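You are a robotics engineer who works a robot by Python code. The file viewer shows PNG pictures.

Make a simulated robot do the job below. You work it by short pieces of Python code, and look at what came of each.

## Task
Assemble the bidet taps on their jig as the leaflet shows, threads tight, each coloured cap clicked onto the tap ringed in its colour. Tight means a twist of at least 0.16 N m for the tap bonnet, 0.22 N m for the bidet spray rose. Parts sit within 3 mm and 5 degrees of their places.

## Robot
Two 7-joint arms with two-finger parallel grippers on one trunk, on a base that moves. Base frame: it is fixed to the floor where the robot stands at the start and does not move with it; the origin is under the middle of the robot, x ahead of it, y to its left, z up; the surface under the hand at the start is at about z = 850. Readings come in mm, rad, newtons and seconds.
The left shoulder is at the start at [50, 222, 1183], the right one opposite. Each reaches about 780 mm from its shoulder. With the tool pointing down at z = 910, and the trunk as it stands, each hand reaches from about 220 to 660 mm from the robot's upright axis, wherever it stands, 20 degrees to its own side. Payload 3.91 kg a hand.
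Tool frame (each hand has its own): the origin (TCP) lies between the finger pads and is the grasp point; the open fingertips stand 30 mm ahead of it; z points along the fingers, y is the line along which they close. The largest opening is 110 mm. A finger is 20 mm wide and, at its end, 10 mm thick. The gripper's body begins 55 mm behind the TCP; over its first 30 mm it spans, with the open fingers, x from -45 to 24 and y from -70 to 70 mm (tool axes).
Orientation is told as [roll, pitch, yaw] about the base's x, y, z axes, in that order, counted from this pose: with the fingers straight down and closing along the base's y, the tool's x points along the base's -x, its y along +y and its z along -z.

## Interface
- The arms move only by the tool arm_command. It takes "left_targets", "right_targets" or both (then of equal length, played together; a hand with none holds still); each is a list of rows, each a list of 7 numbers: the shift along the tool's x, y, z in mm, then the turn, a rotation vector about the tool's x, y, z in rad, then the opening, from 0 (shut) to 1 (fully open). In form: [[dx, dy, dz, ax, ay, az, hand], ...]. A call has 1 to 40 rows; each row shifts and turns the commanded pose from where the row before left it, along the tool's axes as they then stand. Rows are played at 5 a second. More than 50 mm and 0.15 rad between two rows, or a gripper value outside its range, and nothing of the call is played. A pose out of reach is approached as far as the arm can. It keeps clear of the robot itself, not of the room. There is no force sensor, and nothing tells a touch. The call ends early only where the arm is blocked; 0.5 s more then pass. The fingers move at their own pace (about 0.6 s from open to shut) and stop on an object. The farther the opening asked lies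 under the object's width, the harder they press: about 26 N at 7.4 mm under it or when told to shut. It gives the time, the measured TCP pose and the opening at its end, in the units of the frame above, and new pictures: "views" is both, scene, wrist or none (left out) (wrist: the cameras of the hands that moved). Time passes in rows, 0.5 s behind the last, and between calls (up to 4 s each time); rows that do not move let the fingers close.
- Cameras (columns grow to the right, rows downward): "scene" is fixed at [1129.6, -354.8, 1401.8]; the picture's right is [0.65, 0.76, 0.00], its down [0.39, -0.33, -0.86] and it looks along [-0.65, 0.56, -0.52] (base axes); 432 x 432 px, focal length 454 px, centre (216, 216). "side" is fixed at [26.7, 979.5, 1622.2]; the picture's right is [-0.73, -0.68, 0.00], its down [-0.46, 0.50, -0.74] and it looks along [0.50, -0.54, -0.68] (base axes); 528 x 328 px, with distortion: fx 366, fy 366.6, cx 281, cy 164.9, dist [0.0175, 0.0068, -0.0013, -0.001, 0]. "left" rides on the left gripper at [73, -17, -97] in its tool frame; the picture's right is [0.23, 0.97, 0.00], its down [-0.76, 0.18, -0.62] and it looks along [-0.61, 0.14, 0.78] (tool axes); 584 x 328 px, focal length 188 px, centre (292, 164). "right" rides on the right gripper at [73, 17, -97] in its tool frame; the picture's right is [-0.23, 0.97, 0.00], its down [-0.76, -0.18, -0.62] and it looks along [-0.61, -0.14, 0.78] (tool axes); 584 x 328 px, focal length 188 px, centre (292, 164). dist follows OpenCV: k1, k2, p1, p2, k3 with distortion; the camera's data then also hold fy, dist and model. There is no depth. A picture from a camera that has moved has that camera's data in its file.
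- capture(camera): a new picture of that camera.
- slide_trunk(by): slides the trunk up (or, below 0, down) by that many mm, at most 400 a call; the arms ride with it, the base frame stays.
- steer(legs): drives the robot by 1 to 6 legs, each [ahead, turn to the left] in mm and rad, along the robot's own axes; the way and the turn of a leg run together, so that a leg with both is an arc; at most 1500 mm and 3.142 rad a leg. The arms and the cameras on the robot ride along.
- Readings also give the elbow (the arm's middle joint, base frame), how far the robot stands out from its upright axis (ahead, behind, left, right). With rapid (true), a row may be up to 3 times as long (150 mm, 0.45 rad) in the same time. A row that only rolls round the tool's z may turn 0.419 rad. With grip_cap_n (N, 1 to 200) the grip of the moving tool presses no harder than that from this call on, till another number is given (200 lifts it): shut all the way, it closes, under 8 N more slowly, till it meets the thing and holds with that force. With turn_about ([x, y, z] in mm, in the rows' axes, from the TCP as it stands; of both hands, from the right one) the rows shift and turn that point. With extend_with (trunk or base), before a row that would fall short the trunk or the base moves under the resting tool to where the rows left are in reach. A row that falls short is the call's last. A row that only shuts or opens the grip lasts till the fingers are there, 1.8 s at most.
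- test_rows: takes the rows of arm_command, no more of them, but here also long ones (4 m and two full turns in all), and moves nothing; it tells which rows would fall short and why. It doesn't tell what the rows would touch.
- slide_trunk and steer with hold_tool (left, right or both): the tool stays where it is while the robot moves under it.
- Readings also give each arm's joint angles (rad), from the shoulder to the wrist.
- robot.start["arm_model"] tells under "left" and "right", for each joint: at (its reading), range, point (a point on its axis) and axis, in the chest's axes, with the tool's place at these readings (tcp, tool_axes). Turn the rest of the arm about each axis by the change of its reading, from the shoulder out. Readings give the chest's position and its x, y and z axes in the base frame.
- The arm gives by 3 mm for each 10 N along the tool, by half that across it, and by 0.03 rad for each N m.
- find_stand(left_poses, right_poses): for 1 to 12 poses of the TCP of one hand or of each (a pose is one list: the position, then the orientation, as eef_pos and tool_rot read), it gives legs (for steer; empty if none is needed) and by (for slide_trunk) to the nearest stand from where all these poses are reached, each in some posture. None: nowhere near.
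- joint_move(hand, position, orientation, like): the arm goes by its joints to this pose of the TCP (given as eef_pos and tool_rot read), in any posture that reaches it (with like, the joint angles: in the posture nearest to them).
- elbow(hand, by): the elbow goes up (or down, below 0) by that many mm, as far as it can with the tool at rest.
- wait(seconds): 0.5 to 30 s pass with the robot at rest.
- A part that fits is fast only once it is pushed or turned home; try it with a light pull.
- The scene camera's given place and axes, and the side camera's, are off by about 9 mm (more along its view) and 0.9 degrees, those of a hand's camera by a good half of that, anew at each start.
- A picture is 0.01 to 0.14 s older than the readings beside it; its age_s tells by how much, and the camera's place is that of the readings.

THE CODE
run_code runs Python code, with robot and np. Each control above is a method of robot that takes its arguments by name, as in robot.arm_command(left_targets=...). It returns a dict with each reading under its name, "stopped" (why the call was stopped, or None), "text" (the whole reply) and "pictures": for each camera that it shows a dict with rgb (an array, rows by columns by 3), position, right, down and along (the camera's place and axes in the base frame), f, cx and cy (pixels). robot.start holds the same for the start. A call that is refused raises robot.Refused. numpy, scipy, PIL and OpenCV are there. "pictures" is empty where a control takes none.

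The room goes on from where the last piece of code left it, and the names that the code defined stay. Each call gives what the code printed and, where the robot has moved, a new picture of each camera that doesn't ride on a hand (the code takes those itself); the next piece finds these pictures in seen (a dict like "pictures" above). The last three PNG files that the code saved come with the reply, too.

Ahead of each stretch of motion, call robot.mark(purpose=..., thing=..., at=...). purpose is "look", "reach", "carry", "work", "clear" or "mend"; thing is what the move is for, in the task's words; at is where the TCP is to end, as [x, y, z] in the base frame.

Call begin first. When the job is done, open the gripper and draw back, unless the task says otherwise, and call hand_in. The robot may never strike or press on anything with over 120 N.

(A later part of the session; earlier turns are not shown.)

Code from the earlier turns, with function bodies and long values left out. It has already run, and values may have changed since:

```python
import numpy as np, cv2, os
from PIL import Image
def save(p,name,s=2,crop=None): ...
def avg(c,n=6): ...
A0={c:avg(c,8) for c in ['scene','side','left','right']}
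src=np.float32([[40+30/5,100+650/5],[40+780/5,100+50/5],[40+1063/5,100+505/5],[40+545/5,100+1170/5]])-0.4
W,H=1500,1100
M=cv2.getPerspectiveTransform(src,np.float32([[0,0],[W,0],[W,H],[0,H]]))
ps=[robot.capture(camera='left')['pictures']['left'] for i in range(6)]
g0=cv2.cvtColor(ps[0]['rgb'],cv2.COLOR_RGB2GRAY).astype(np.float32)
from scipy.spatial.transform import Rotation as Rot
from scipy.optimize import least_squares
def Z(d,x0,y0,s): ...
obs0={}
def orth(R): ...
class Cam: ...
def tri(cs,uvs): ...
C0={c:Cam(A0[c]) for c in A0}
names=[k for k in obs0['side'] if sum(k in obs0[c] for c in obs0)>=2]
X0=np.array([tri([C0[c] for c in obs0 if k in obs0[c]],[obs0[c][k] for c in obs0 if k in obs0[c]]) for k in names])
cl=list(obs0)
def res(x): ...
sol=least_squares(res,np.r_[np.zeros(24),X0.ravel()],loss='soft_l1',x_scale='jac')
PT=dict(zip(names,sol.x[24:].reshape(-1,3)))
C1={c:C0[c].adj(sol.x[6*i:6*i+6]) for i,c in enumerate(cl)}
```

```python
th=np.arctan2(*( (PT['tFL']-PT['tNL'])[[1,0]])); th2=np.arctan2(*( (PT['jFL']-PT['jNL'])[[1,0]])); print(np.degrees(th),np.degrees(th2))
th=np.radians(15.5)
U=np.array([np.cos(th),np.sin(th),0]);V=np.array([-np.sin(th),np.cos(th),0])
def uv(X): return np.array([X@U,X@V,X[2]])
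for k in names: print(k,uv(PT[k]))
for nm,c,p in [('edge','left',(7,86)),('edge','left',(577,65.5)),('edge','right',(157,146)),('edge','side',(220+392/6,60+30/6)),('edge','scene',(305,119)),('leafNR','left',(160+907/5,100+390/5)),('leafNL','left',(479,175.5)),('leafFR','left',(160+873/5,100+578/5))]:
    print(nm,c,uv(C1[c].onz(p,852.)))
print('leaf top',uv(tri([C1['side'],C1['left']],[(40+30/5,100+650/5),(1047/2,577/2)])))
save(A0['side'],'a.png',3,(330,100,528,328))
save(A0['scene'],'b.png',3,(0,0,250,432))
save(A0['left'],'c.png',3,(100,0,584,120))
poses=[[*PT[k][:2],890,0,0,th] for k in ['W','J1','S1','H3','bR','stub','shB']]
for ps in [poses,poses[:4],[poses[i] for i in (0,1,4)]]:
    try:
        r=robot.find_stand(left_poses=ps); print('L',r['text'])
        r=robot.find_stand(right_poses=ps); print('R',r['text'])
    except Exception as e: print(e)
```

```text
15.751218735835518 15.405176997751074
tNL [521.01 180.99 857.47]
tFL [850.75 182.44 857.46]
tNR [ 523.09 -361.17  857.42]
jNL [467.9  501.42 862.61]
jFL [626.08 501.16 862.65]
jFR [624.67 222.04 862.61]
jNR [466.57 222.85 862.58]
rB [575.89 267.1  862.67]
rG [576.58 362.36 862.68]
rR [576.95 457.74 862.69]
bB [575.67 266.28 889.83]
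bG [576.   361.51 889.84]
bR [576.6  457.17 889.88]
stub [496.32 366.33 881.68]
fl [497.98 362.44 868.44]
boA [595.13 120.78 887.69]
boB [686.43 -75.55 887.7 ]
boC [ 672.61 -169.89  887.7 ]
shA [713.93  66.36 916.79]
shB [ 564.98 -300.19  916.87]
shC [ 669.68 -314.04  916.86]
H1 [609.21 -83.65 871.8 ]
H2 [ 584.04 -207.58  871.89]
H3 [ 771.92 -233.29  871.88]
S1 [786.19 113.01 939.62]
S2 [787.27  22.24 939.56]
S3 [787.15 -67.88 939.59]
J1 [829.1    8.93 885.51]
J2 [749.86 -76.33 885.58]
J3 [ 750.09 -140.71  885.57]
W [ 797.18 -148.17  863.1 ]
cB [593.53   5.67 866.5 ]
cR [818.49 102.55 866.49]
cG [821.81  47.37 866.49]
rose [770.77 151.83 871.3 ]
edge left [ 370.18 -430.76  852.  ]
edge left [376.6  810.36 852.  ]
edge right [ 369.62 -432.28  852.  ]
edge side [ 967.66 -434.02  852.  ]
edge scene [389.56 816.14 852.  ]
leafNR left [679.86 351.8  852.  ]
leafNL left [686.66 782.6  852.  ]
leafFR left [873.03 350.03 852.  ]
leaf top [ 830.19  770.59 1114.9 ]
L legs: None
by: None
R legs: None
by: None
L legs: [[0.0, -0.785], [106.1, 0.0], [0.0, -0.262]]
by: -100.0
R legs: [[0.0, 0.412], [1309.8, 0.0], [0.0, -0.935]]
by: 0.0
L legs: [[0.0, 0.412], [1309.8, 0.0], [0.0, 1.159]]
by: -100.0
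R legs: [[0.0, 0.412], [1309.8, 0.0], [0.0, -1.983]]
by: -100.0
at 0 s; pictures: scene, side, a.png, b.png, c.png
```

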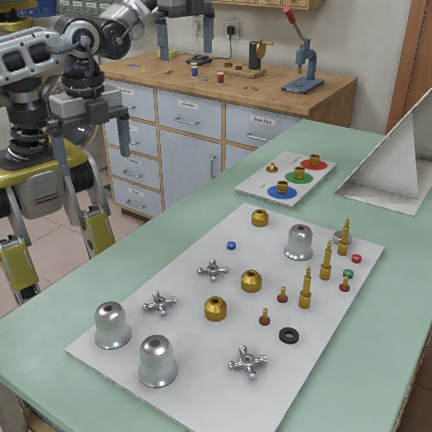

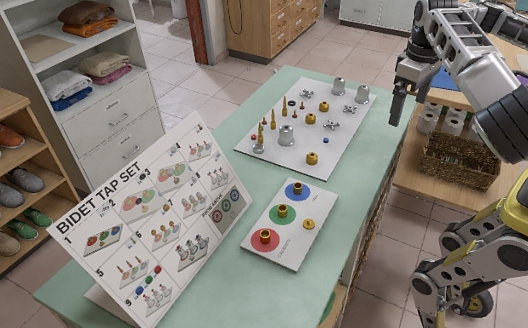

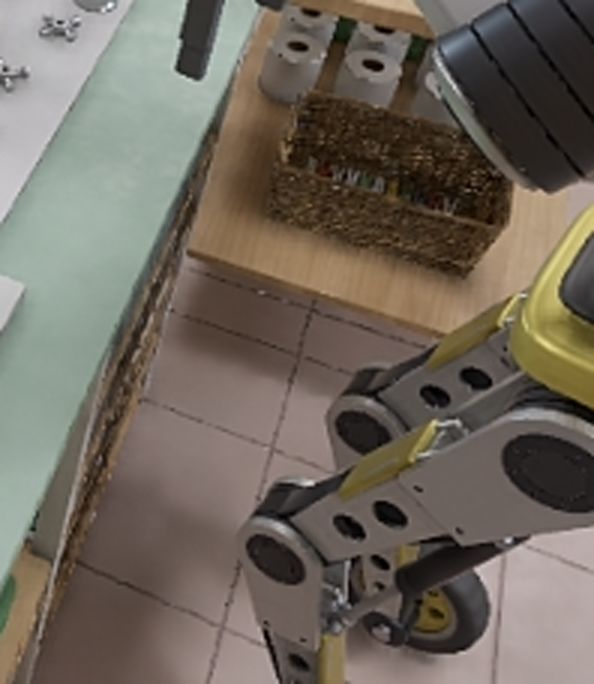

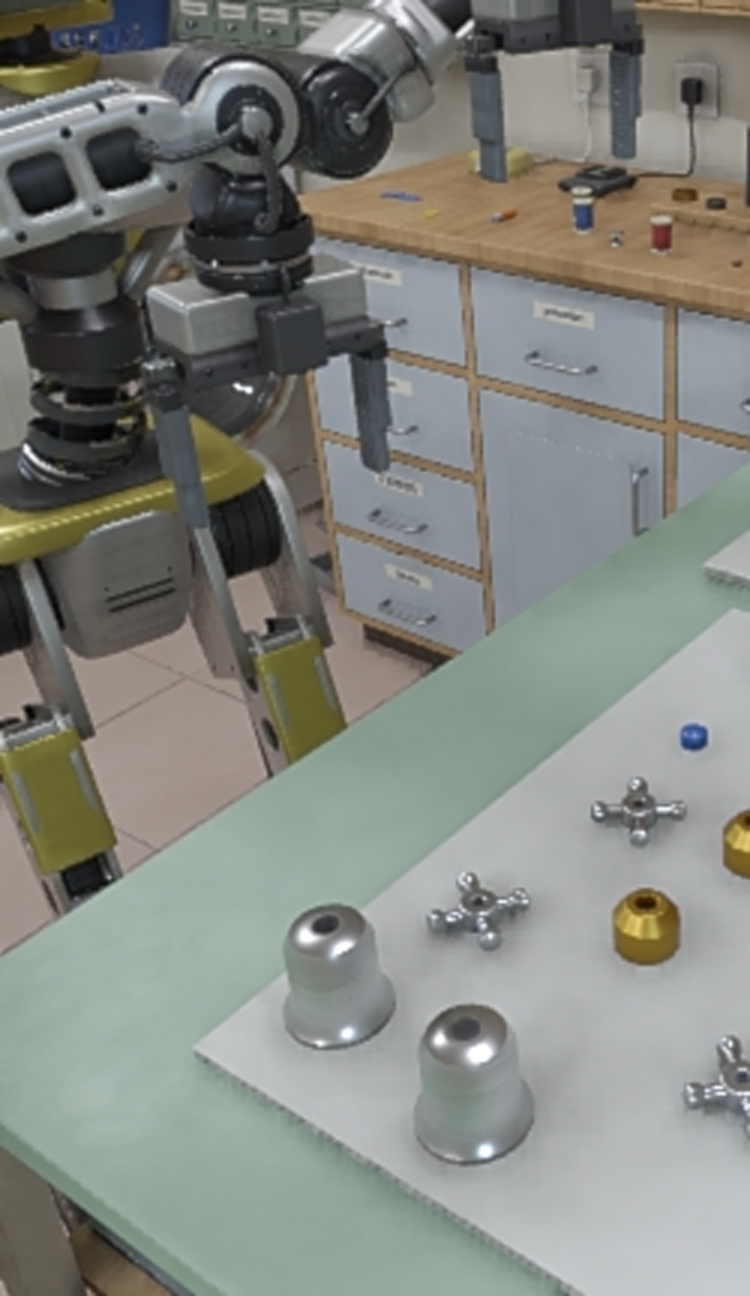

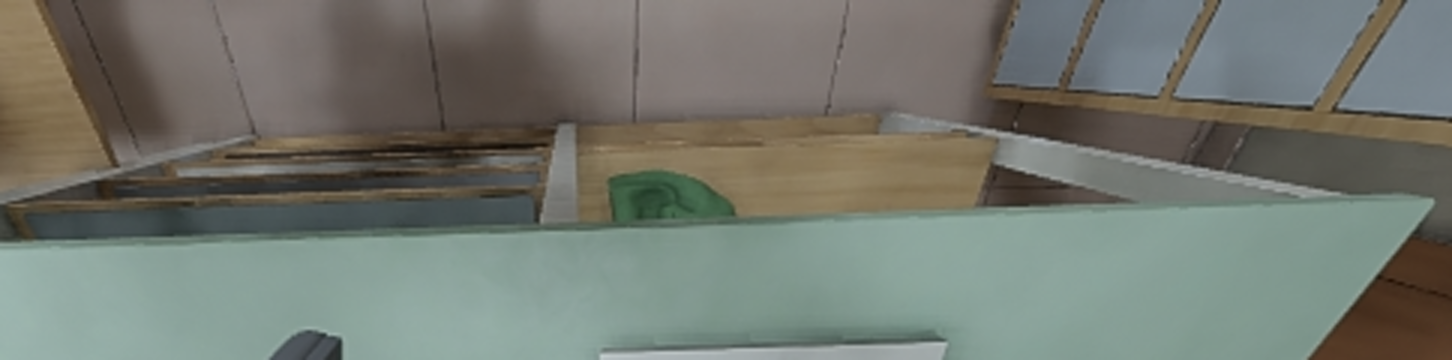

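```python
S=C1['side'];Sc=C1['scene']
def onplane(c,p,ax,val):
    d=c.ray(p); return c.C+d*(val-c.C[ax])/d[ax]
for y in (160,180,200,220,240):
    print(y,'Lknee',onplane(S,(421.7,283.3),1,y),'Rknee inner',onplane(S,(450.7,241.7),1,-(y-80)),'hip',onplane(S,(512.7,255),1,y))
for z in (70,100,130): print('wheel',S.onz((476.7,301.7),z))
print('knee tri',tri([S,Sc],[(330+275/3,100+492/3),(285/3,635/3)]),tri([S,Sc],[(330+362/3,100+378/3),(30/3,725/3)]))
print('hip',tri([S,Sc],[(512.7,255),(272/3,515/3)]))
for z in (300,400,500): print('low table',z,uv(S.onz((393,184),z)),uv(S.onz((478,211),z)),uv(C1['right'].onz((220,87),z)),uv(C1['right'].onz((150,5),z)))
AM=robot.start['arm_model']
def fk(h,q,full=False):
    m=AM[h]; R=np.eye(3); t=np.zeros(3); pts=[];axs=[]
    for i in range(7):
        a=np.array(m['axis'][i]);a=a/np.linalg.norm(a);p=np.array(m['point'][i])
        pts.append(R@p+t);axs.append(R@a)
        Ri=Rot.from_rotvec(a*(q[i]-m['at'][i])).as_matrix()
        t=R@(p-Ri@p)+t; R=R@Ri
    P=R@np.array(m['tcp'])+t; Rt=R@orth(np.array(m['tool_axes']).T)
    return (P,Rt,np.array(pts),np.array(axs)) if full else (P,Rt)
for h in AM:
    pts=np.array(AM[h]['point']); print(h,np.linalg.norm(pts[3]-pts[1]),np.linalg.norm(pts[5]-pts[3]),np.linalg.norm(pts[5]-pts[1]))
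    q=np.zeros(7);q[3]=0.035; print(fk(h,q,True))
for ps in [[poses[1]],[poses[0]],[poses[4]],[poses[6]],[poses[1],poses[2]]]:
    print('L',robot.find_stand(left_poses=ps)['text'].replace('\n',' '),'| R',robot.find_stand(right_poses=ps)['text'].replace('\n',' '))
```

```text
160 Lknee [116.98 160.   474.94] Rknee inner [117.9  -80.   471.33] hip [-45.72 160.   807.9 ]
180 Lknee [114.67 180.   502.98] Rknee inner [ 119.7  -100.    449.55] hip [-44.08 180.   827.86]
200 Lknee [112.37 200.   531.03] Rknee inner [ 121.5  -120.    427.77] hip [-42.43 200.   847.81]
220 Lknee [110.06 220.   559.08] Rknee inner [ 123.31 -140.    405.99] hip [-40.78 220.   867.76]
240 Lknee [107.75 240.   587.12] Rknee inner [ 125.11 -160.    384.21] hip [-39.14 240.   887.72]
wheel [ -71.11 -212.22   70.  ]
wheel [ -69.31 -189.22  100.  ]
wheel [ -67.52 -166.22  130.  ]
knee tri [ 86.86 171.52 688.04] [ 87.89 -64.42 676.62]
hip [-45.13 160.99 807.7 ]
low table 300 [ 379.33 -503.05  300.  ] [ -23.83 -507.68  300.  ] [ 386.58 -499.65  300.  ] [  53.76 -522.82  300.  ]
low table 400 [ 372.15 -394.37  400.  ] [  -0.67 -398.65  400.  ] [ 378.82 -452.73  400.  ] [  84.25 -473.23  400.  ]
low table 500 [ 364.97 -285.69  500.  ] [  22.49 -289.62  500.  ] [ 371.05 -405.81  500.  ] [ 114.74 -423.65  500.  ]
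left 298.3008716044926 288.72008935991965 314.98326939696335
(array([  66.79,  222.25, -776.07]), array([[-1.  ,  0.  ,  0.03],
       [ 0.  ,  1.  ,  0.  ],
       [-0.03,  0.  , -1.  ]]), array([[  50.  ,  157.8 ,    0.  ],
       [  50.  ,  222.2 ,    0.  ],
       [  50.01,  222.15,  -89.27],
       [  69.98,  222.14, -297.63],
       [  53.22,  222.14, -390.48],
       [  60.08,  222.21, -586.19],
       [  62.02,  222.22, -641.15]]), array([[ 0.  , -1.  ,  0.  ],
       [ 1.  ,  0.  , -0.  ],
       [ 0.  ,  0.  ,  1.  ],
       [-0.  , -1.  ,  0.  ],
       [-0.03, -0.  ,  1.  ],
       [-0.  , -1.  , -0.  ],
       [-0.03, -0.  ,  1.  ]]))
right 298.2536001459161 288.65193572882896 415.3824382421578
(array([  66.56, -222.27, -775.95]), array([[-1.  ,  0.  ,  0.03],
       [ 0.  ,  1.  , -0.  ],
       [-0.03, -0.  , -1.  ]]), array([[  50.  , -157.8 ,    0.  ],
       [  50.  , -222.2 ,    0.  ],
       [  49.95, -222.22,  -89.25],
       [  69.91, -222.25, -297.59],
       [  53.12, -222.29, -390.39],
       [  59.92, -222.33, -586.07],
       [  61.83, -222.35, -641.03]]), array([[ 0.  , -1.  ,  0.  ],
       [-1.  ,  0.  ,  0.  ],
       [-0.  , -0.  , -1.  ],
       [-0.  , -1.  ,  0.  ],
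       [ 0.03, -0.  , -1.  ],
       [-0.  , -1.  ,  0.  ],
       [ 0.03, -0.  , -1.  ]]))
L legs: [[0.0, -0.785], [106.1, 0.0], [0.0, -0.262]] by: -100.0 | R legs: [[0.0, 0.412], [1309.8, 0.0], [0.0, -0.412]] by: 0.0
L legs: [[0.0, -0.785], [106.1, 0.0], [0.0, -0.262]] by: -100.0 | R legs: [[0.0, -0.785], [106.1, 0.0], [0.0, 2.356]] by: -100.0
L legs: [[0.0, -1.571], [-150.0, 0.0], [0.0, 1.571]] by: 0.0 | R legs: [[0.0, -1.429], [-530.3, 0.0], [0.0, 1.953]] by: 0.0
L legs: [[0.0, -0.785], [106.1, 0.0], [0.0, 0.262]] by: 0.0 | R legs: [[0.0, -0.785], [106.1, 0.0], [0.0, 1.047]] by: -100.0
L legs: [[0.0, -0.785], [106.1, 0.0], [0.0, -0.262]] by: -100.0 | R legs: [[0.0, 0.412], [1309.8, 0.0], [0.0, -0.674]] by: 0.0
at 0 s; pictures: scene, side
```

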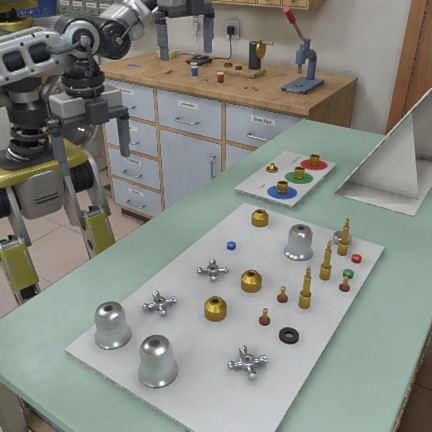

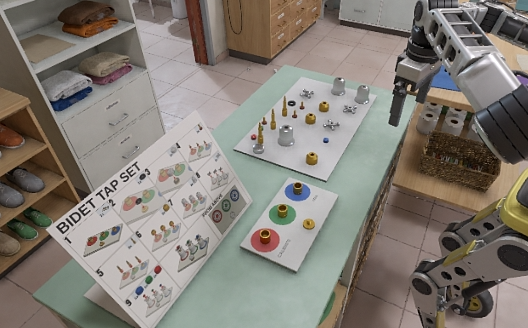

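```python
import time
R0=np.diag([-1.,1,-1])
def Rt(rpy): return Rot.from_euler('xyz',rpy).as_matrix()@R0
def rpy_of(R): return Rot.from_matrix(R@R0.T).as_euler('xyz')
def Ry_(yaw): return Rt([0,0,yaw])
def rows_from(P,R,poses,hands):
    rows=[]
    for (p,r),h in zip(poses,hands):
        rows.append([*(R.T@(p-P)),*Rot.from_matrix(R.T@r).as_rotvec(),h]); P,R=p,r
    return [[float(v) for v in r] for r in rows]
def W(u,v,z): return u*U+v*V+np.array([0,0,z])
u0,v0=75,100; hd=th+np.arctan2(v0,u0); B=W(u0,v0,0); print(B,hd,np.hypot(u0,v0))
Rb=Rot.from_euler('z',hd).as_matrix()
def emu(p,yawrel): return Rb.T@(p-B),Ry_(th+np.radians(yawrel)-hd)
def T(k,z): return np.array([PT[k][0],PT[k][1],z])
P=np.array(robot.start['right_eef_pos']);R=Rt(robot.start['right_tool_rot'])
for seq in [[('W',1030),('W',888),('W',1000),('stub',1000),('stub',900),('stub',1000),('rose',1010),('rose',890),('rose',1010)],
            [('J1',1030),('J1',900),('J1',1020),('bR',1020),('bR',900),('bR',1080)],
            [('shC',1030),('shC',910),('shC',1080),('bR',1080),('bR',920)],
            [('H3',1030),('H3',888),('H3',1050),('bB',1050),('shB',1030),('shB',910)]]:
    ps=[emu(T(*s),10) for s in seq]
    r=robot.test_rows(right_targets=rows_from(P,R,ps,[0.5]*len(ps)))
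    print(r['text'],[k for k in r])
```

```text
[ 45.55 116.41   0.  ] 1.1978212520607332 125.0
every row is in reach ['stopped', 'text', 'every row is in reach', 'pictures']
every row is in reach ['stopped', 'text', 'every row is in reach', 'pictures']
every row is in reach ['stopped', 'text', 'every row is in reach', 'pictures']
right hand would fall short: row 6 (row 6: joint 2, 6 at its end (1 is at the shoulder); short by 71.0 mm and 0.017 rad; another posture of the arm reaches the last pose; with extend_with the robot looks for a place from which the rows are in reach) ['stopped', 'text', 'right hand would fall short', 'pictures']
at 0 s; pictures: scene, side
```

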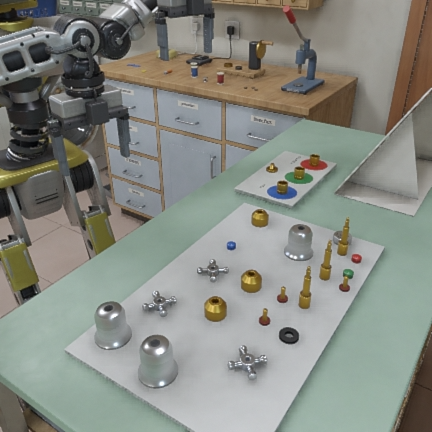

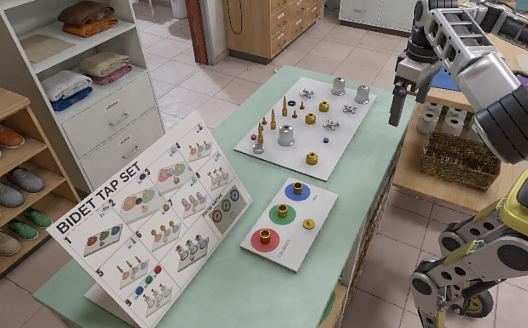

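```python
def teststand(u0,v0,hdeg,dz=0,yaw=10,keys=('shB','shC','H3','J1','H2')):
    hd=th+np.radians(hdeg); B=W(u0,v0,dz); Rb=Rot.from_euler('z',hd).as_matrix()
    out=[]
    for k in keys:
        zz={'s':915,'H':888,'J':900}[k[0]]
        seq=[('bR',1060),('bR',900),('bR',1040),(k,1030),(k,zz),(k,1060),('bR',1075),('bR',930),('bR',1075),(k,1030),(k,zz)]
        ps=[(Rb.T@(T(*s)-B),Ry_(th+np.radians(yaw)-hd)) for s in seq]
        t=robot.test_rows(right_targets=rows_from(P,R,ps,[0.5]*len(ps)))['text']
        out.append(k+':'+('ok' if t.startswith('every') else t[28:100]))
    print(u0,v0,hdeg,dz,out)
for a in [(75,100,53),(80,120,45),(80,110,48),(90,130,40),(100,130,40),(100,150,35)]:
    teststand(*a)
teststand(75,100,53,40)
teststand(75,100,53,-60)
```

```text
75 100 53 0 ['shB: row 5, 6, 11 (row 5: joint 2, 6 at its end (1 is at the shoulder); shor', 'shC:ok', 'H3:ok', 'J1:ok', 'H2:ok']
80 120 45 0 ['shB:ok', 'shC:ok', 'H3:ok', 'J1:ok', 'H2:ok']
80 110 48 0 ['shB:ok', 'shC:ok', 'H3:ok', 'J1:ok', 'H2:ok']
90 130 40 0 ['shB:ok', 'shC:ok', 'H3:ok', 'J1:ok', 'H2:ok']
100 130 40 0 ['shB:ok', 'shC:ok', 'H3:ok', 'J1:ok', 'H2:ok']
100 150 35 0 ['shB:ok', 'shC:ok', 'H3:ok', 'J1:ok', 'H2:ok']
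75 100 53 40 ['shB: row 7, 8, 9, 10 (row 7: joint 2, 5 at its end (1 is at the shoulder); s', 'shC:ok', 'H3:ok', 'J1:ok', 'H2:ok']
75 100 53 -60 ['shB:ok', 'shC:ok', 'H3: row 7, 8, 9, 10 (row 7: joint 1, 2 at its end (1 is at the shoulder); s', 'J1:ok', 'H2:ok']
at 0 s; pictures: scene, side
```

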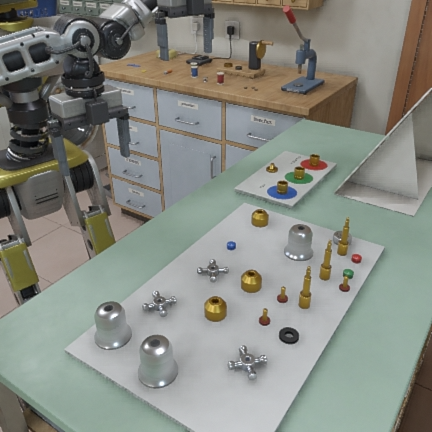

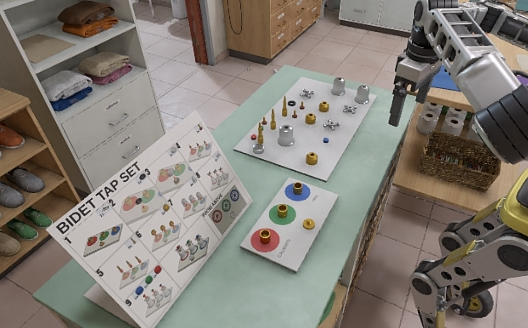

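```python
LOG=[]  # hand camera views
robot.mark(purpose='reach',thing='rubber washer for the bidet spray rose',at=[float(v) for v in T('W',890)])
r=robot.steer(legs=[[0,float(th+np.radians(56.1))],[147,0],[0,float(-np.radians(12))]])
print(r['text'])
print(uv(np.array([*r['robot x, y, heading'][:2],0])),np.degrees(r['robot x, y, heading'][2]-th))
def avg(c,n=3):
    rs=[robot.capture(camera=c) for i in range(n)]
    ps=[x['pictures'][c] for x in rs]
    p=dict(ps[-1]); ims=[q['rgb'].astype(float) for q in ps]
    p['rgbf']=np.mean(ims,0); p['rgb']=np.clip(p['rgbf']+.5,0,255).astype(np.uint8)
    p['read']={k:v for k,v in rs[-1].items() if k not in('pictures',)}
    return p
p=avg('right'); print(p['read'].keys()); p['r']=r; LOG.append(p)
save(p,'a.png',2)
A1={c:avg(c) for c in ['scene','side','left']}
save(A1['left'],'b.png',2)
```

```text
clock: 5.5
left_eef_pos: [-59.1, 531.5, 1197.9]
left_tool_rot: [0.0, -0.001, 1.033]
left_width: 110.1
left_joint angles: [0.028, 2.089, 0.529, 2.143, -0.834, 1.691, -2.386]
left_elbow: [-327.8, 437.6, 1339.5]
right_eef_pos: [269.9, 479.9, 1069.7]
right_tool_rot: [0.0, 0.0, 1.033]
right_width: 109.7
right_joint angles: [1.627, 0.305, -1.384, 1.705, 1.653, -1.765, 1.414]
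right_elbow: [471.0, 282.5, 1201.7]
trunk travel left (down, up): [-425.0, 57.0]
robot x, y, heading: [50.5, 142.3, 1.032]
stands out: [448.0, 293.0, 550.0, 351.0]
chest position: [47.1, 142.1, 1182.8]
chest axes: [[0.5123, 0.8588, -0.0002], [-0.8588, 0.5123, 0.0001], [0.0002, 0.0001, 1.0]]
[ 86.69 123.63   0.  ] 43.62924445750095
dict_keys(['stopped', 'text', 'taken'])
at 6 s; pictures: scene, side, a.png, b.png
```

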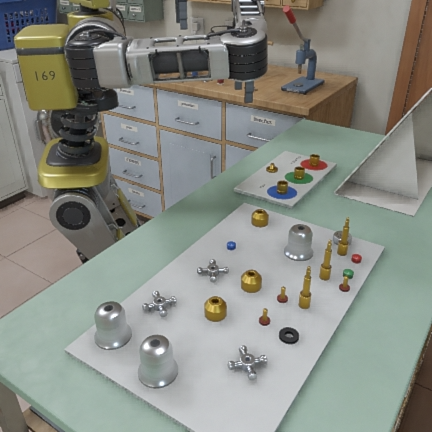

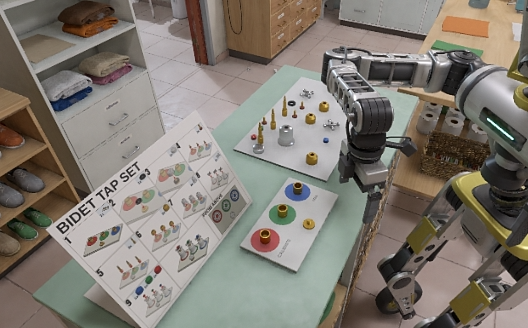

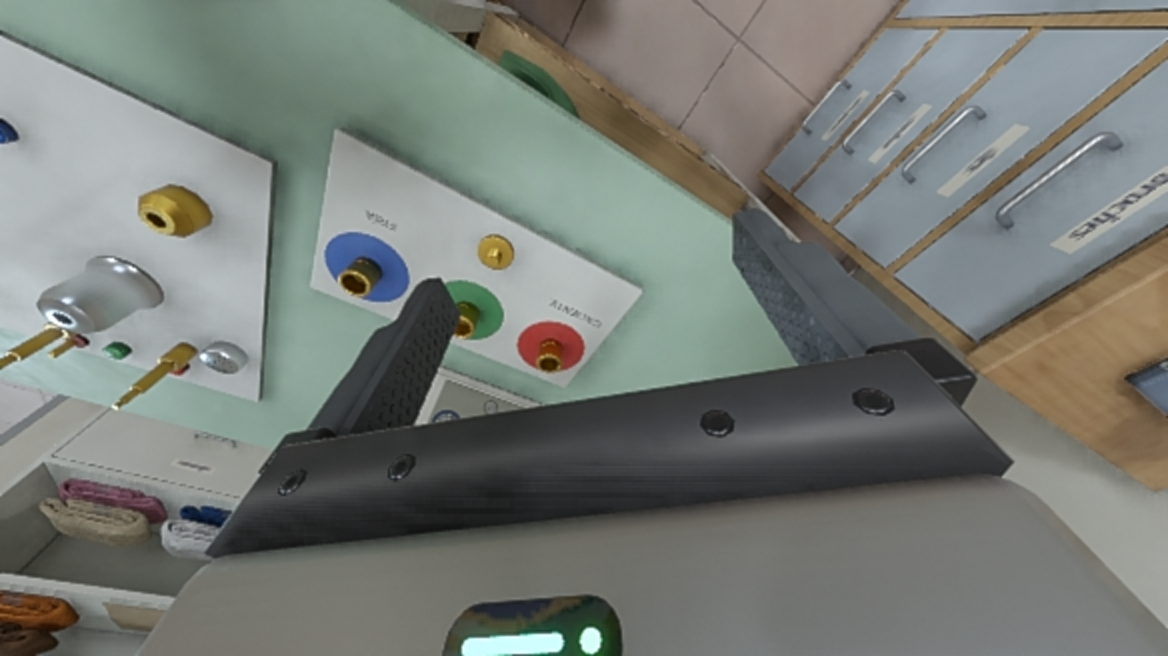

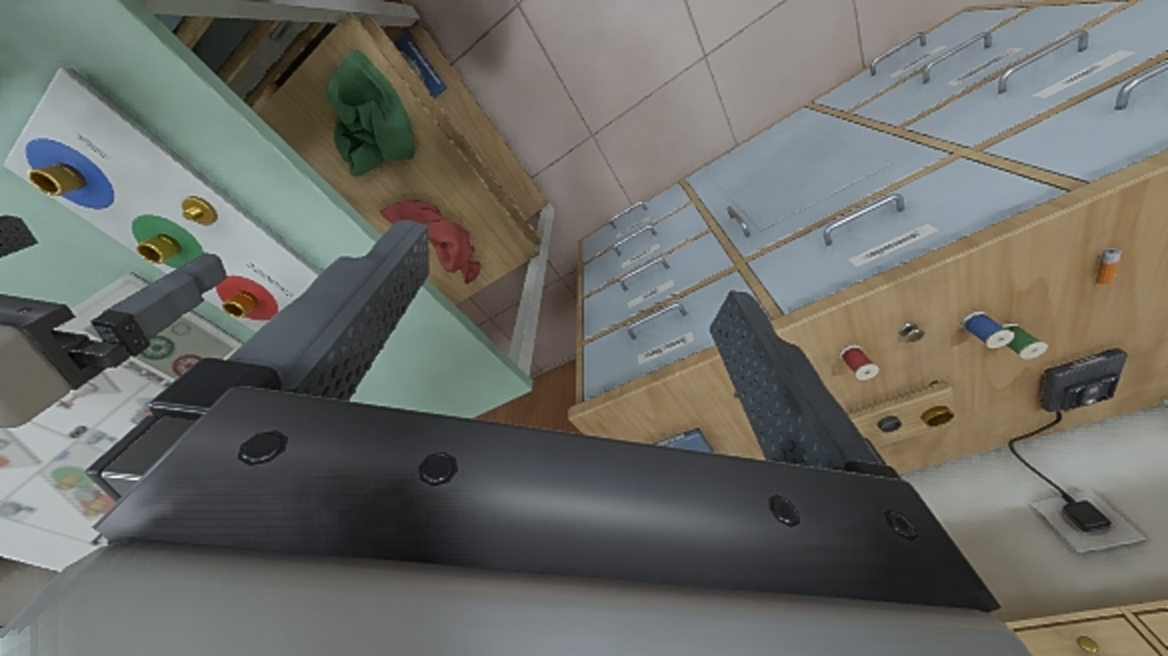

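```python
ST=dict(P=np.array([270.0,480.0,1069.0]),yaw=1.032,h=1.0,r=r)
LOG[-1].update(cmdP=ST['P'].copy(),cmdyaw=ST['yaw'])
p0=A0['right']; p0.update(r=robot.start,cmdP=np.array([403.,-17,1068.8]),cmdyaw=-0.001); LOG.insert(0,p0)
def Y(deg): return th+np.radians(deg)
def plan(wps,acc=450.):
    # wps: (pos,yaw,speed mm/s,blend mm); returns samples [x,y,z,yaw] at 5 Hz
    K=330.
    pts=[np.r_[ST['P'],ST['yaw']*K]]+[np.r_[w[0],w[1]*K] for w in wps]
    dense=[pts[0]];vl=[wps[0][2]]
    def line(a,b,v):
        n=max(1,int(np.linalg.norm(b-a)/0.5))
        for i in range(1,n+1): dense.append(a+(b-a)*i/n); vl.append(v)
    cur=pts[0]
    for i,w in enumerate(wps):
        b=pts[i+1]
        if i<len(wps)-1 and w[3]>0:
            a=pts[i];c=pts[i+2]
            d1=min(w[3],np.linalg.norm(b-cur));d2=min(w[3],np.linalg.norm(c-b)*(1 if i==len(wps)-2 or wps[i+1][3]==0 else .5))
            s=b+(a-b)/max(np.linalg.norm(a-b),1e-9)*d1;e=b+(c-b)/max(np.linalg.norm(c-b),1e-9)*d2
            line(cur,s,w[2]); n=max(2,int((d1+d2)/0.5))
            for t in np.linspace(0,1,n+1)[1:]:
                dense.append((1-t)**2*s+2*t*(1-t)*b+t*t*e); vl.append(min(w[2]*(1-t)+wps[i+1][2]*t,60+2.5*min(d1,d2)))
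            cur=e
        else: line(cur,b,w[2]);cur=b
    D=np.array(dense);v=np.array(vl,float);ds=np.linalg.norm(np.diff(D,axis=0),axis=1)+1e-9
    v[0]=v[-1]=8
    for i in range(1,len(v)): v[i]=min(v[i],np.sqrt(v[i-1]**2+2*acc*ds[i-1]))
    for i in range(len(v)-2,-1,-1): v[i]=min(v[i],np.sqrt(v[i+1]**2+2*acc*.7*ds[i]))
    t=np.r_[0,np.cumsum(ds/((v[1:]+v[:-1])/2))]; n=max(1,int(np.ceil(t[-1]/0.2)))
    ts=np.linspace(0,t[-1],n+1)[1:]
    S_=np.stack([np.interp(ts,t,D[:,k]) for k in range(4)],1); S_[:,3]/=K
    return S_
def mkrows(S_,h):
    hs=h if hasattr(h,'__len__') else [h]*len(S_)
    return rows_from(ST['P'],Ry_(ST['yaw']),[(s[:3],Ry_(s[3])) for s in S_],hs),hs
def report(r):
    e=np.array(r['right_eef_pos'])
    print('t',r['clock'],'cmd',uv(ST['P']),round(np.degrees(ST['yaw']-th),1),'err(uvz)',uv(e-ST['P']),'rot',np.round(np.degrees(Rot.from_matrix(Rt(r['right_tool_rot'])@Ry_(ST['yaw']).T).as_rotvec()),2),'w',r['right_width'],'q',r['right_joint angles'],'chest z',r['chest position'][2],'STOP '+str(r['stopped']) if r['stopped'] else '')
def play(S_,h=None,test=True,**kw):
    if h is None: h=ST['h']
    S_=np.array(S_,float); rows,hs=mkrows(S_,h)
    assert len(rows)<=40,len(rows)
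    if test:
        t=robot.test_rows(right_targets=rows)['text']
        if not t.startswith('every'): raise RuntimeError(t)
    r=robot.arm_command(right_targets=rows,views='none',**kw)
    ST.update(P=S_[-1,:3].copy(),yaw=S_[-1,3],h=hs[-1],r=r)
    report(r)
    if r['stopped']: print(r['text']); raise RuntimeError('stopped')
    return r
def go(wps,h=None,**kw): return play(plan(wps),h,**kw)
def look(tag=''):
    p=avg('right'); p.update(r=ST['r'],cmdP=ST['P'].copy(),cmdyaw=ST['yaw'],tag=tag); LOG.append(p); return p
def mark(purpose,thing,at): robot.mark(purpose=purpose,thing=thing,at=[float(v) for v in at])
go([(W(610,95,1040),Y(10),230,0)],0.7)
p=look('mid'); save(p,'a.png',2)
go([(T('W',1010),Y(-15),200,50),(T('W',950),Y(-15),120,0)],45/110)
p=look('W hover'); save(p,'b.png',2)
```

```text
t 8.3 cmd [ 610.   95. 1040.] 10.0 err(uvz) [ 0.63 -1.38  2.9 ] rot [-0.28  0.06  0.23] w 76.7 q [1.45, 1.442, -1.278, 1.981, 1.628, -1.742, 1.127] chest z 1186.3 
t 11.3 cmd [ 797.18 -148.17  950.  ] -15.0 err(uvz) [ 0.14 -2.9  -1.9 ] rot [-0.12  0.11 -0.04] w 45.2 q [1.185, 1.464, -1.302, 0.887, 1.614, -1.457, 0.438] chest z 1186.3
at 11 s; pictures: scene, side, a.png, b.png
```

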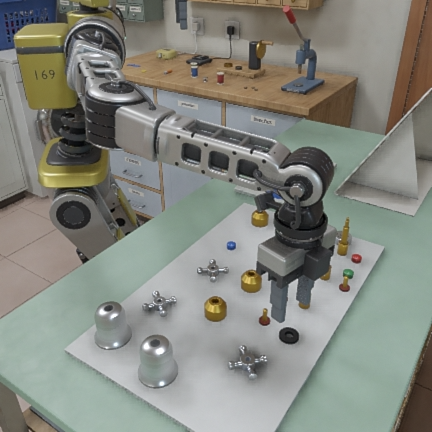

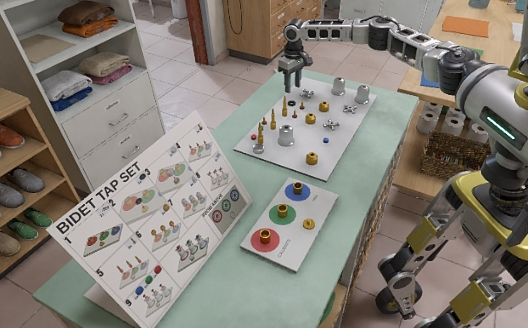

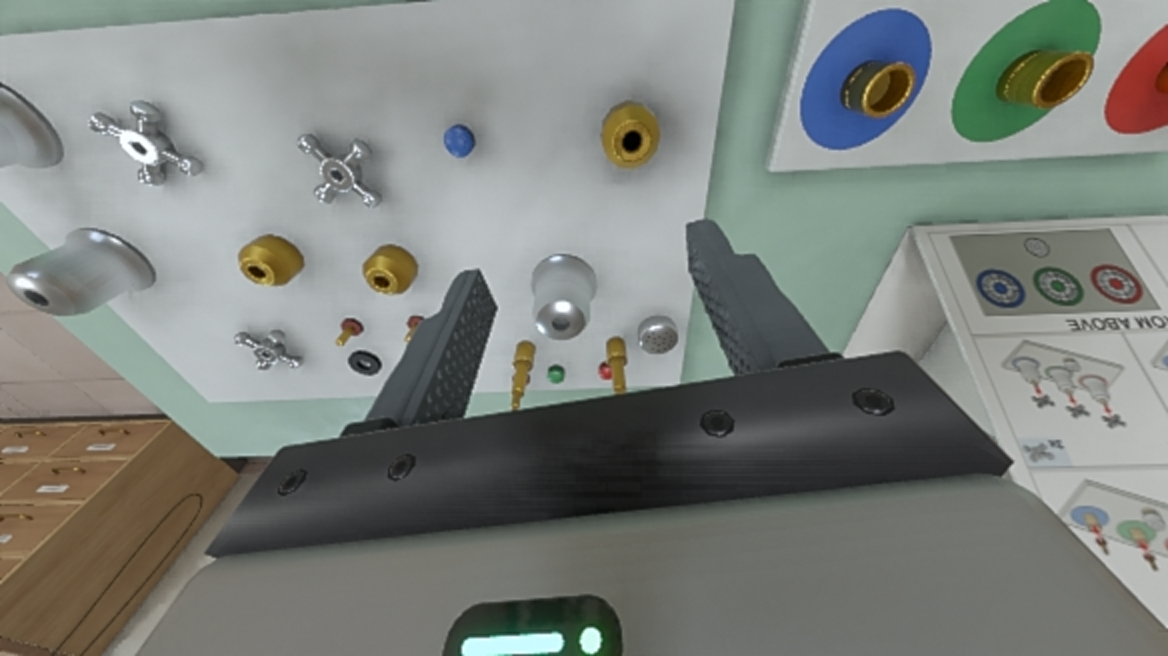

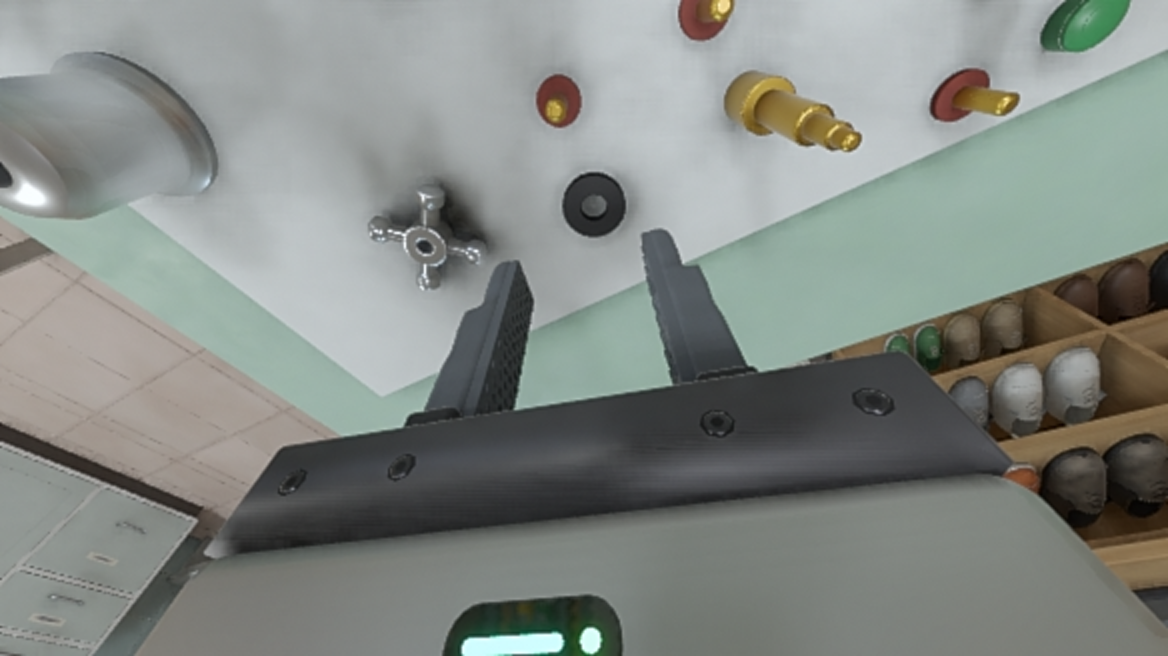

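```python
def camrel(p):
    r=p['r'];Rr=Rt(r['right_tool_rot']);e=np.array(r['right_eef_pos']);c=Cam(p)
    ch=np.array(r['chest position']);Rc=orth(np.array(r['chest axes']).T)
    f,Rf=fk('right',r['right_joint angles'])
    print('cam in tool',Rr.T@(c.C-e),np.round(Rot.from_matrix(Rr.T@c.R).as_rotvec(),4).tolist(),'| eef-cmd',e-p['cmdP'],'fk-cmd',ch+Rc@f-p['cmdP'],'cam-cmd',c.C-Ry_(p['cmdyaw'])@np.array([73,17,-97.])-p['cmdP'],'chest',ch)
for p in LOG: camrel(p)
print(ST['r']['text']); print(robot.capture(camera='right')['text'])
save(LOG[-1],'a.png',6,(170,0,440,160))
save(LOG[-2],'b.png',8,(455,105,584,235))
save(LOG[-2],'c.png',6,(280,0,560,110))
```

```text
cam in tool [ 70.84  16.66 -98.96] [-0.4765, -0.5989, 1.7229] | eef-cmd [-0.5 -0.3  0. ] fk-cmd [ 1.04 -0.18 -0.08] cam-cmd [ 1.48 -0.47  1.8 ] chest [   0.9   -0.1 1182.2]
cam in tool [ 74.06  17.19 -97.8 ] [-0.4794, -0.6032, 1.7242] | eef-cmd [-0.1 -0.1  0.7] fk-cmd [-1.63 -0.51  0.84] cam-cmd [-0.75 -0.96  1.5 ] chest [  47.1  142.1 1182.8]
cam in tool [ 71.71  16.81 -99.15] [-0.4787, -0.6035, 1.7232] | eef-cmd [ 0.97 -1.16  2.9 ] fk-cmd [ 1.4  -1.27  3.37] cam-cmd [ 2.38 -0.58  5.2 ] chest [  47.9  142.2 1186.3]
cam in tool [ 72.98  15.48 -99.39] [-0.4801, -0.599, 1.724] | eef-cmd [ 0.91 -2.76 -1.9 ] fk-cmd [ 0.31 -1.44 -0.01] cam-cmd [ 1.16 -4.02  0.6 ] chest [  47.8  142.2 1186.3]
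clock: 11.3
left_eef_pos: [-59.1, 531.4, 1197.9]
left_tool_rot: [0.0, -0.001, 1.033]
left_width: 110.1
left_joint angles: [0.028, 2.084, 0.525, 2.149, -0.84, 1.688, -2.382]
left_elbow: [-328.1, 438.7, 1339.0]
right_eef_pos: [808.7, 67.5, 948.1]
right_tool_rot: [-0.002, 0.002, 0.008]
right_width: 45.2
right_joint angles: [1.185, 1.464, -1.302, 0.887, 1.614, -1.457, 0.438]
right_elbow: [543.2, -37.3, 1172.4]
right joints allow a turn about the tool's z of: [2.443, -3.316]
trunk travel left (down, up): [-425.0, 57.0]
robot x, y, heading: [50.5, 142.3, 1.032]
stands out: [387.0, 293.0, 550.0, 740.0]
chest position: [47.8, 142.2, 1186.3]
chest axes: [[0.5126, 0.8586, 0.0], [-0.8586, 0.5126, 0.0], [0.0, 0.0, 1.0]]
taken
at 11 s; pictures: a.png, b.png, c.png
```

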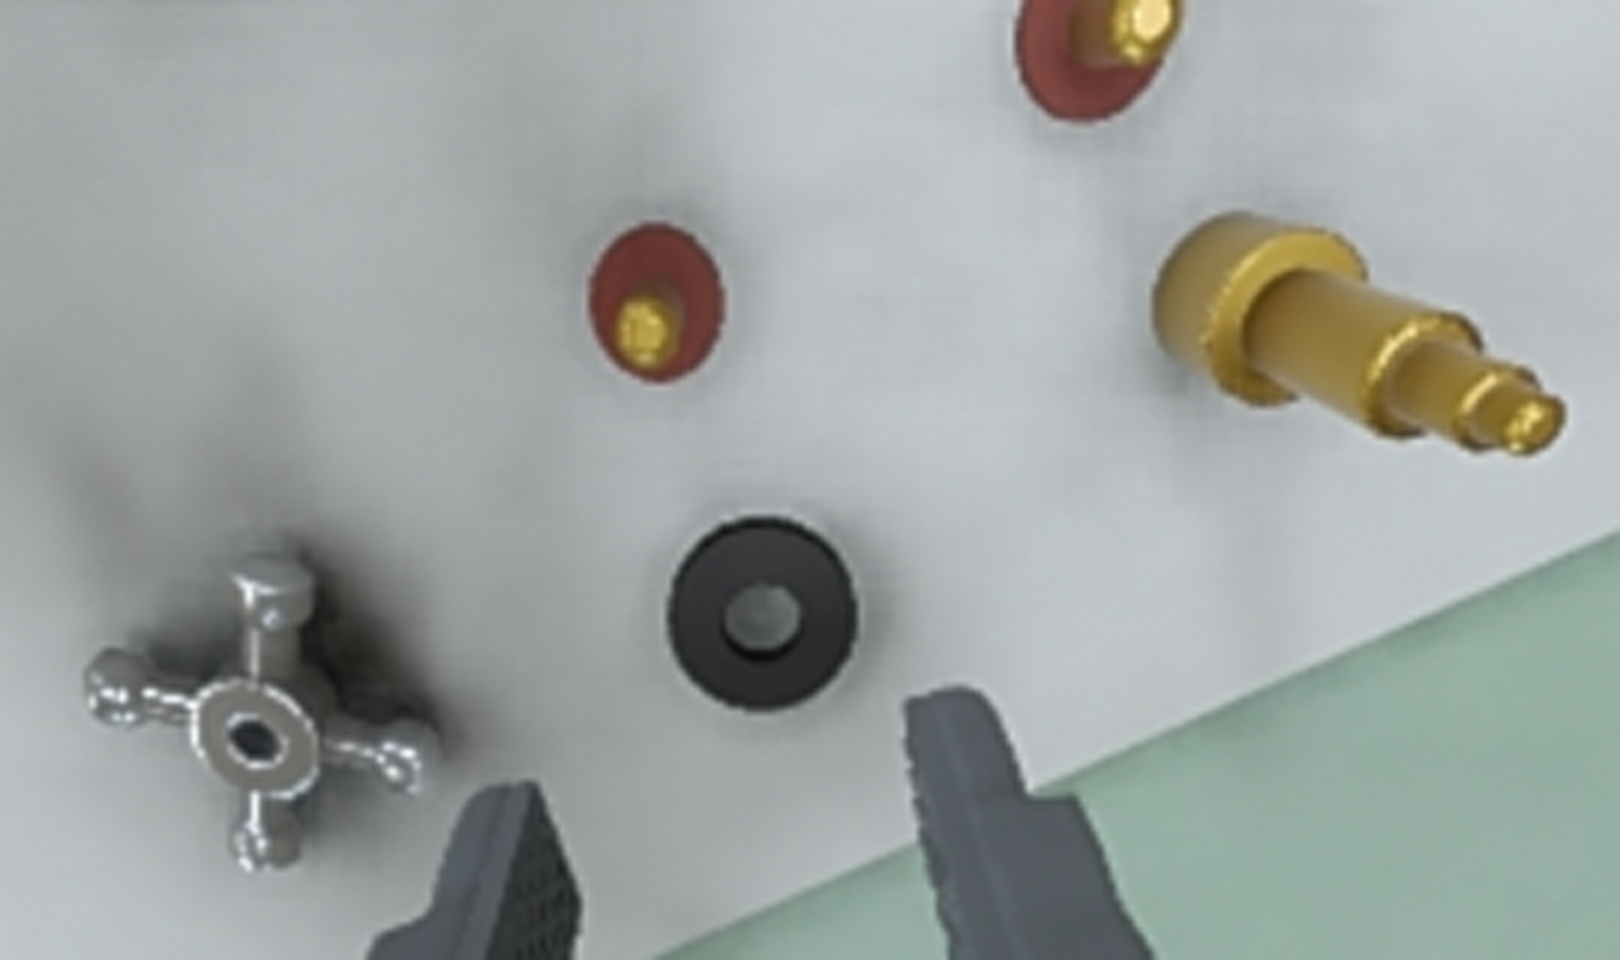

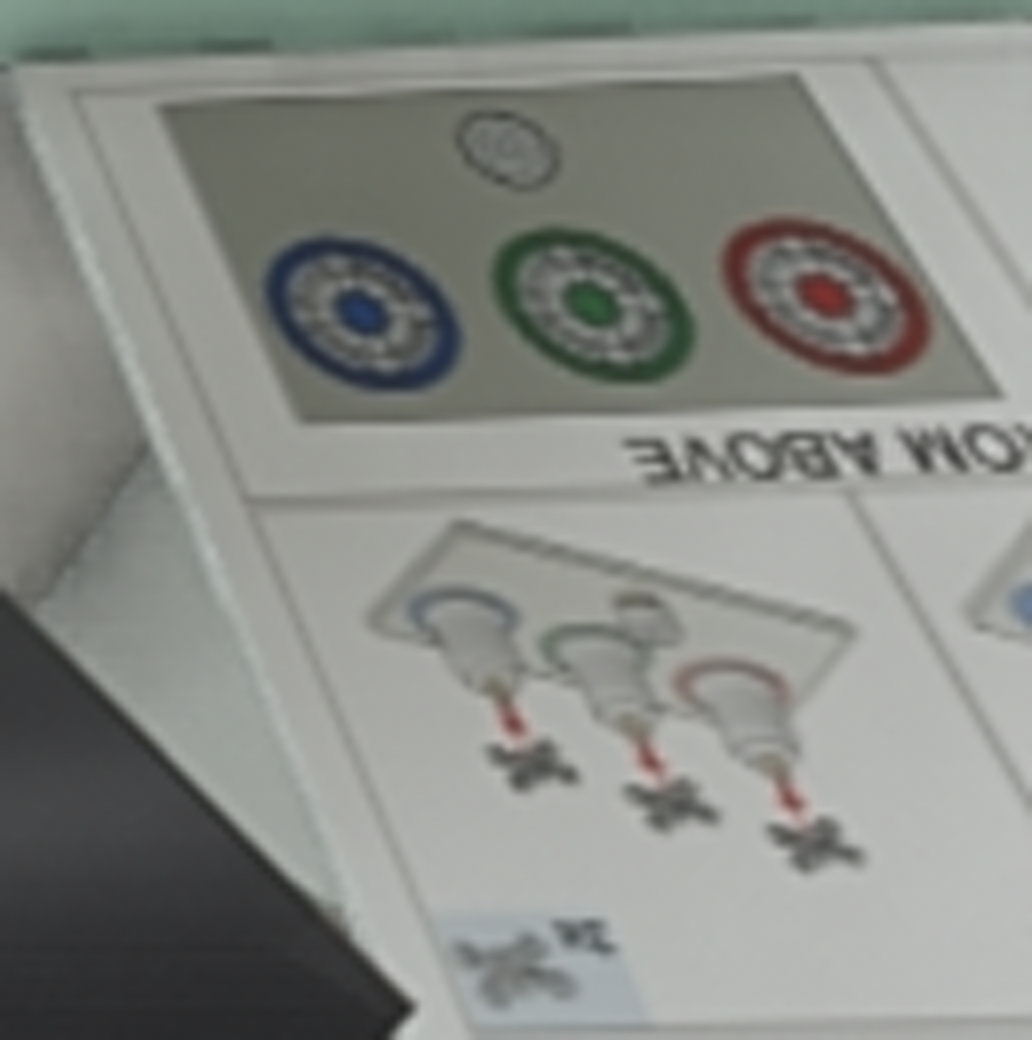

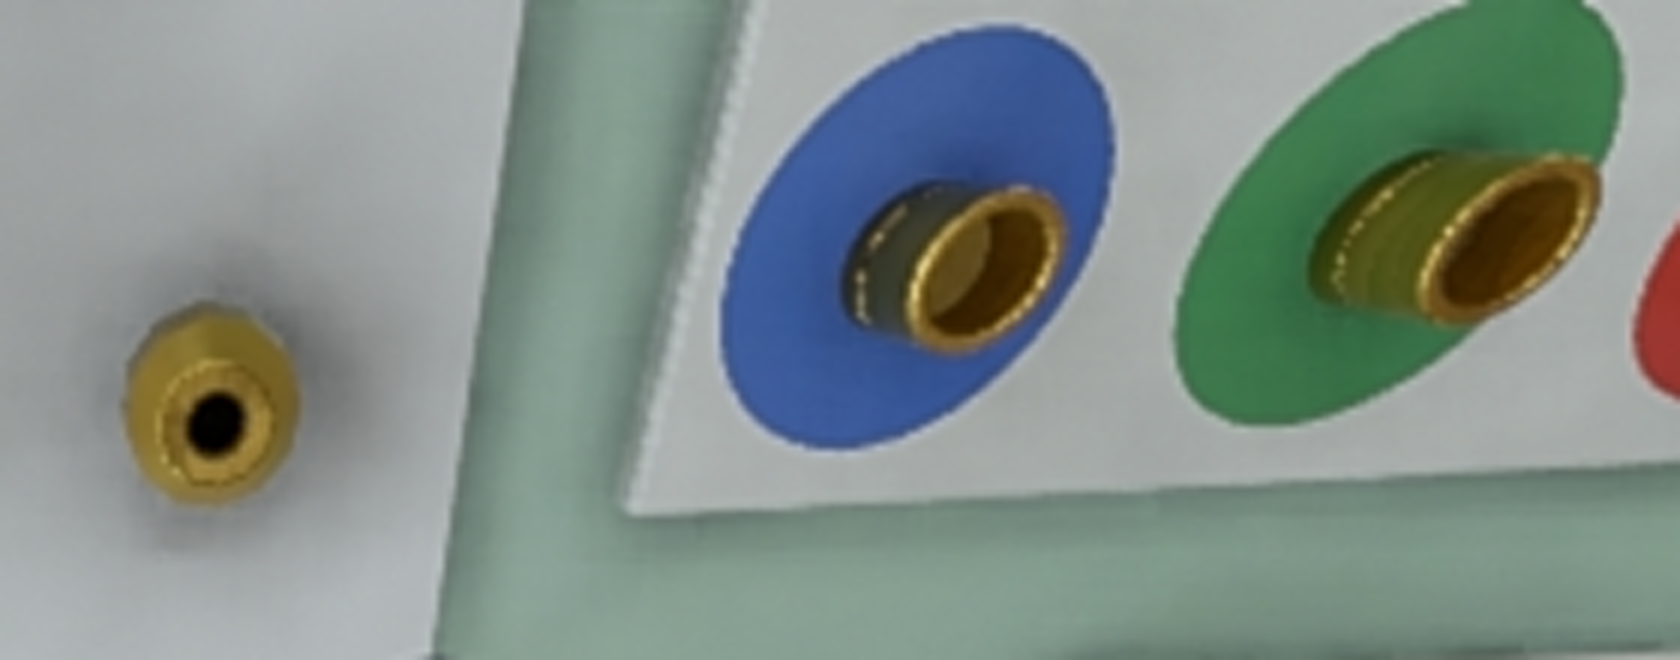

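```python
def zoom(p,x0,y0,w,h,s):
    im=p['rgb'] if isinstance(p,dict) else p
    M=np.array([[s,0,(0.5-x0)*s-0.5],[0,s,(0.5-y0)*s-0.5]])
    return cv2.warpAffine(im,M,(int(w*s),int(h*s)),flags=cv2.INTER_CUBIC)
t=[]
for p,xs in [(LOG[1],[(200,130),(350,97)]),(LOG[2],[(220,125),(330,102)]),(LOG[3],[(238,122),(308,106)])]:
    t.append(np.vstack([np.clip(zoom(p,x,y,40,40,10)*1.5,0,255).astype(np.uint8) for x,y in xs]))
Image.fromarray(np.hstack(t)).save('a.png')
```

```text
at 11 s; pictures: a.png
```

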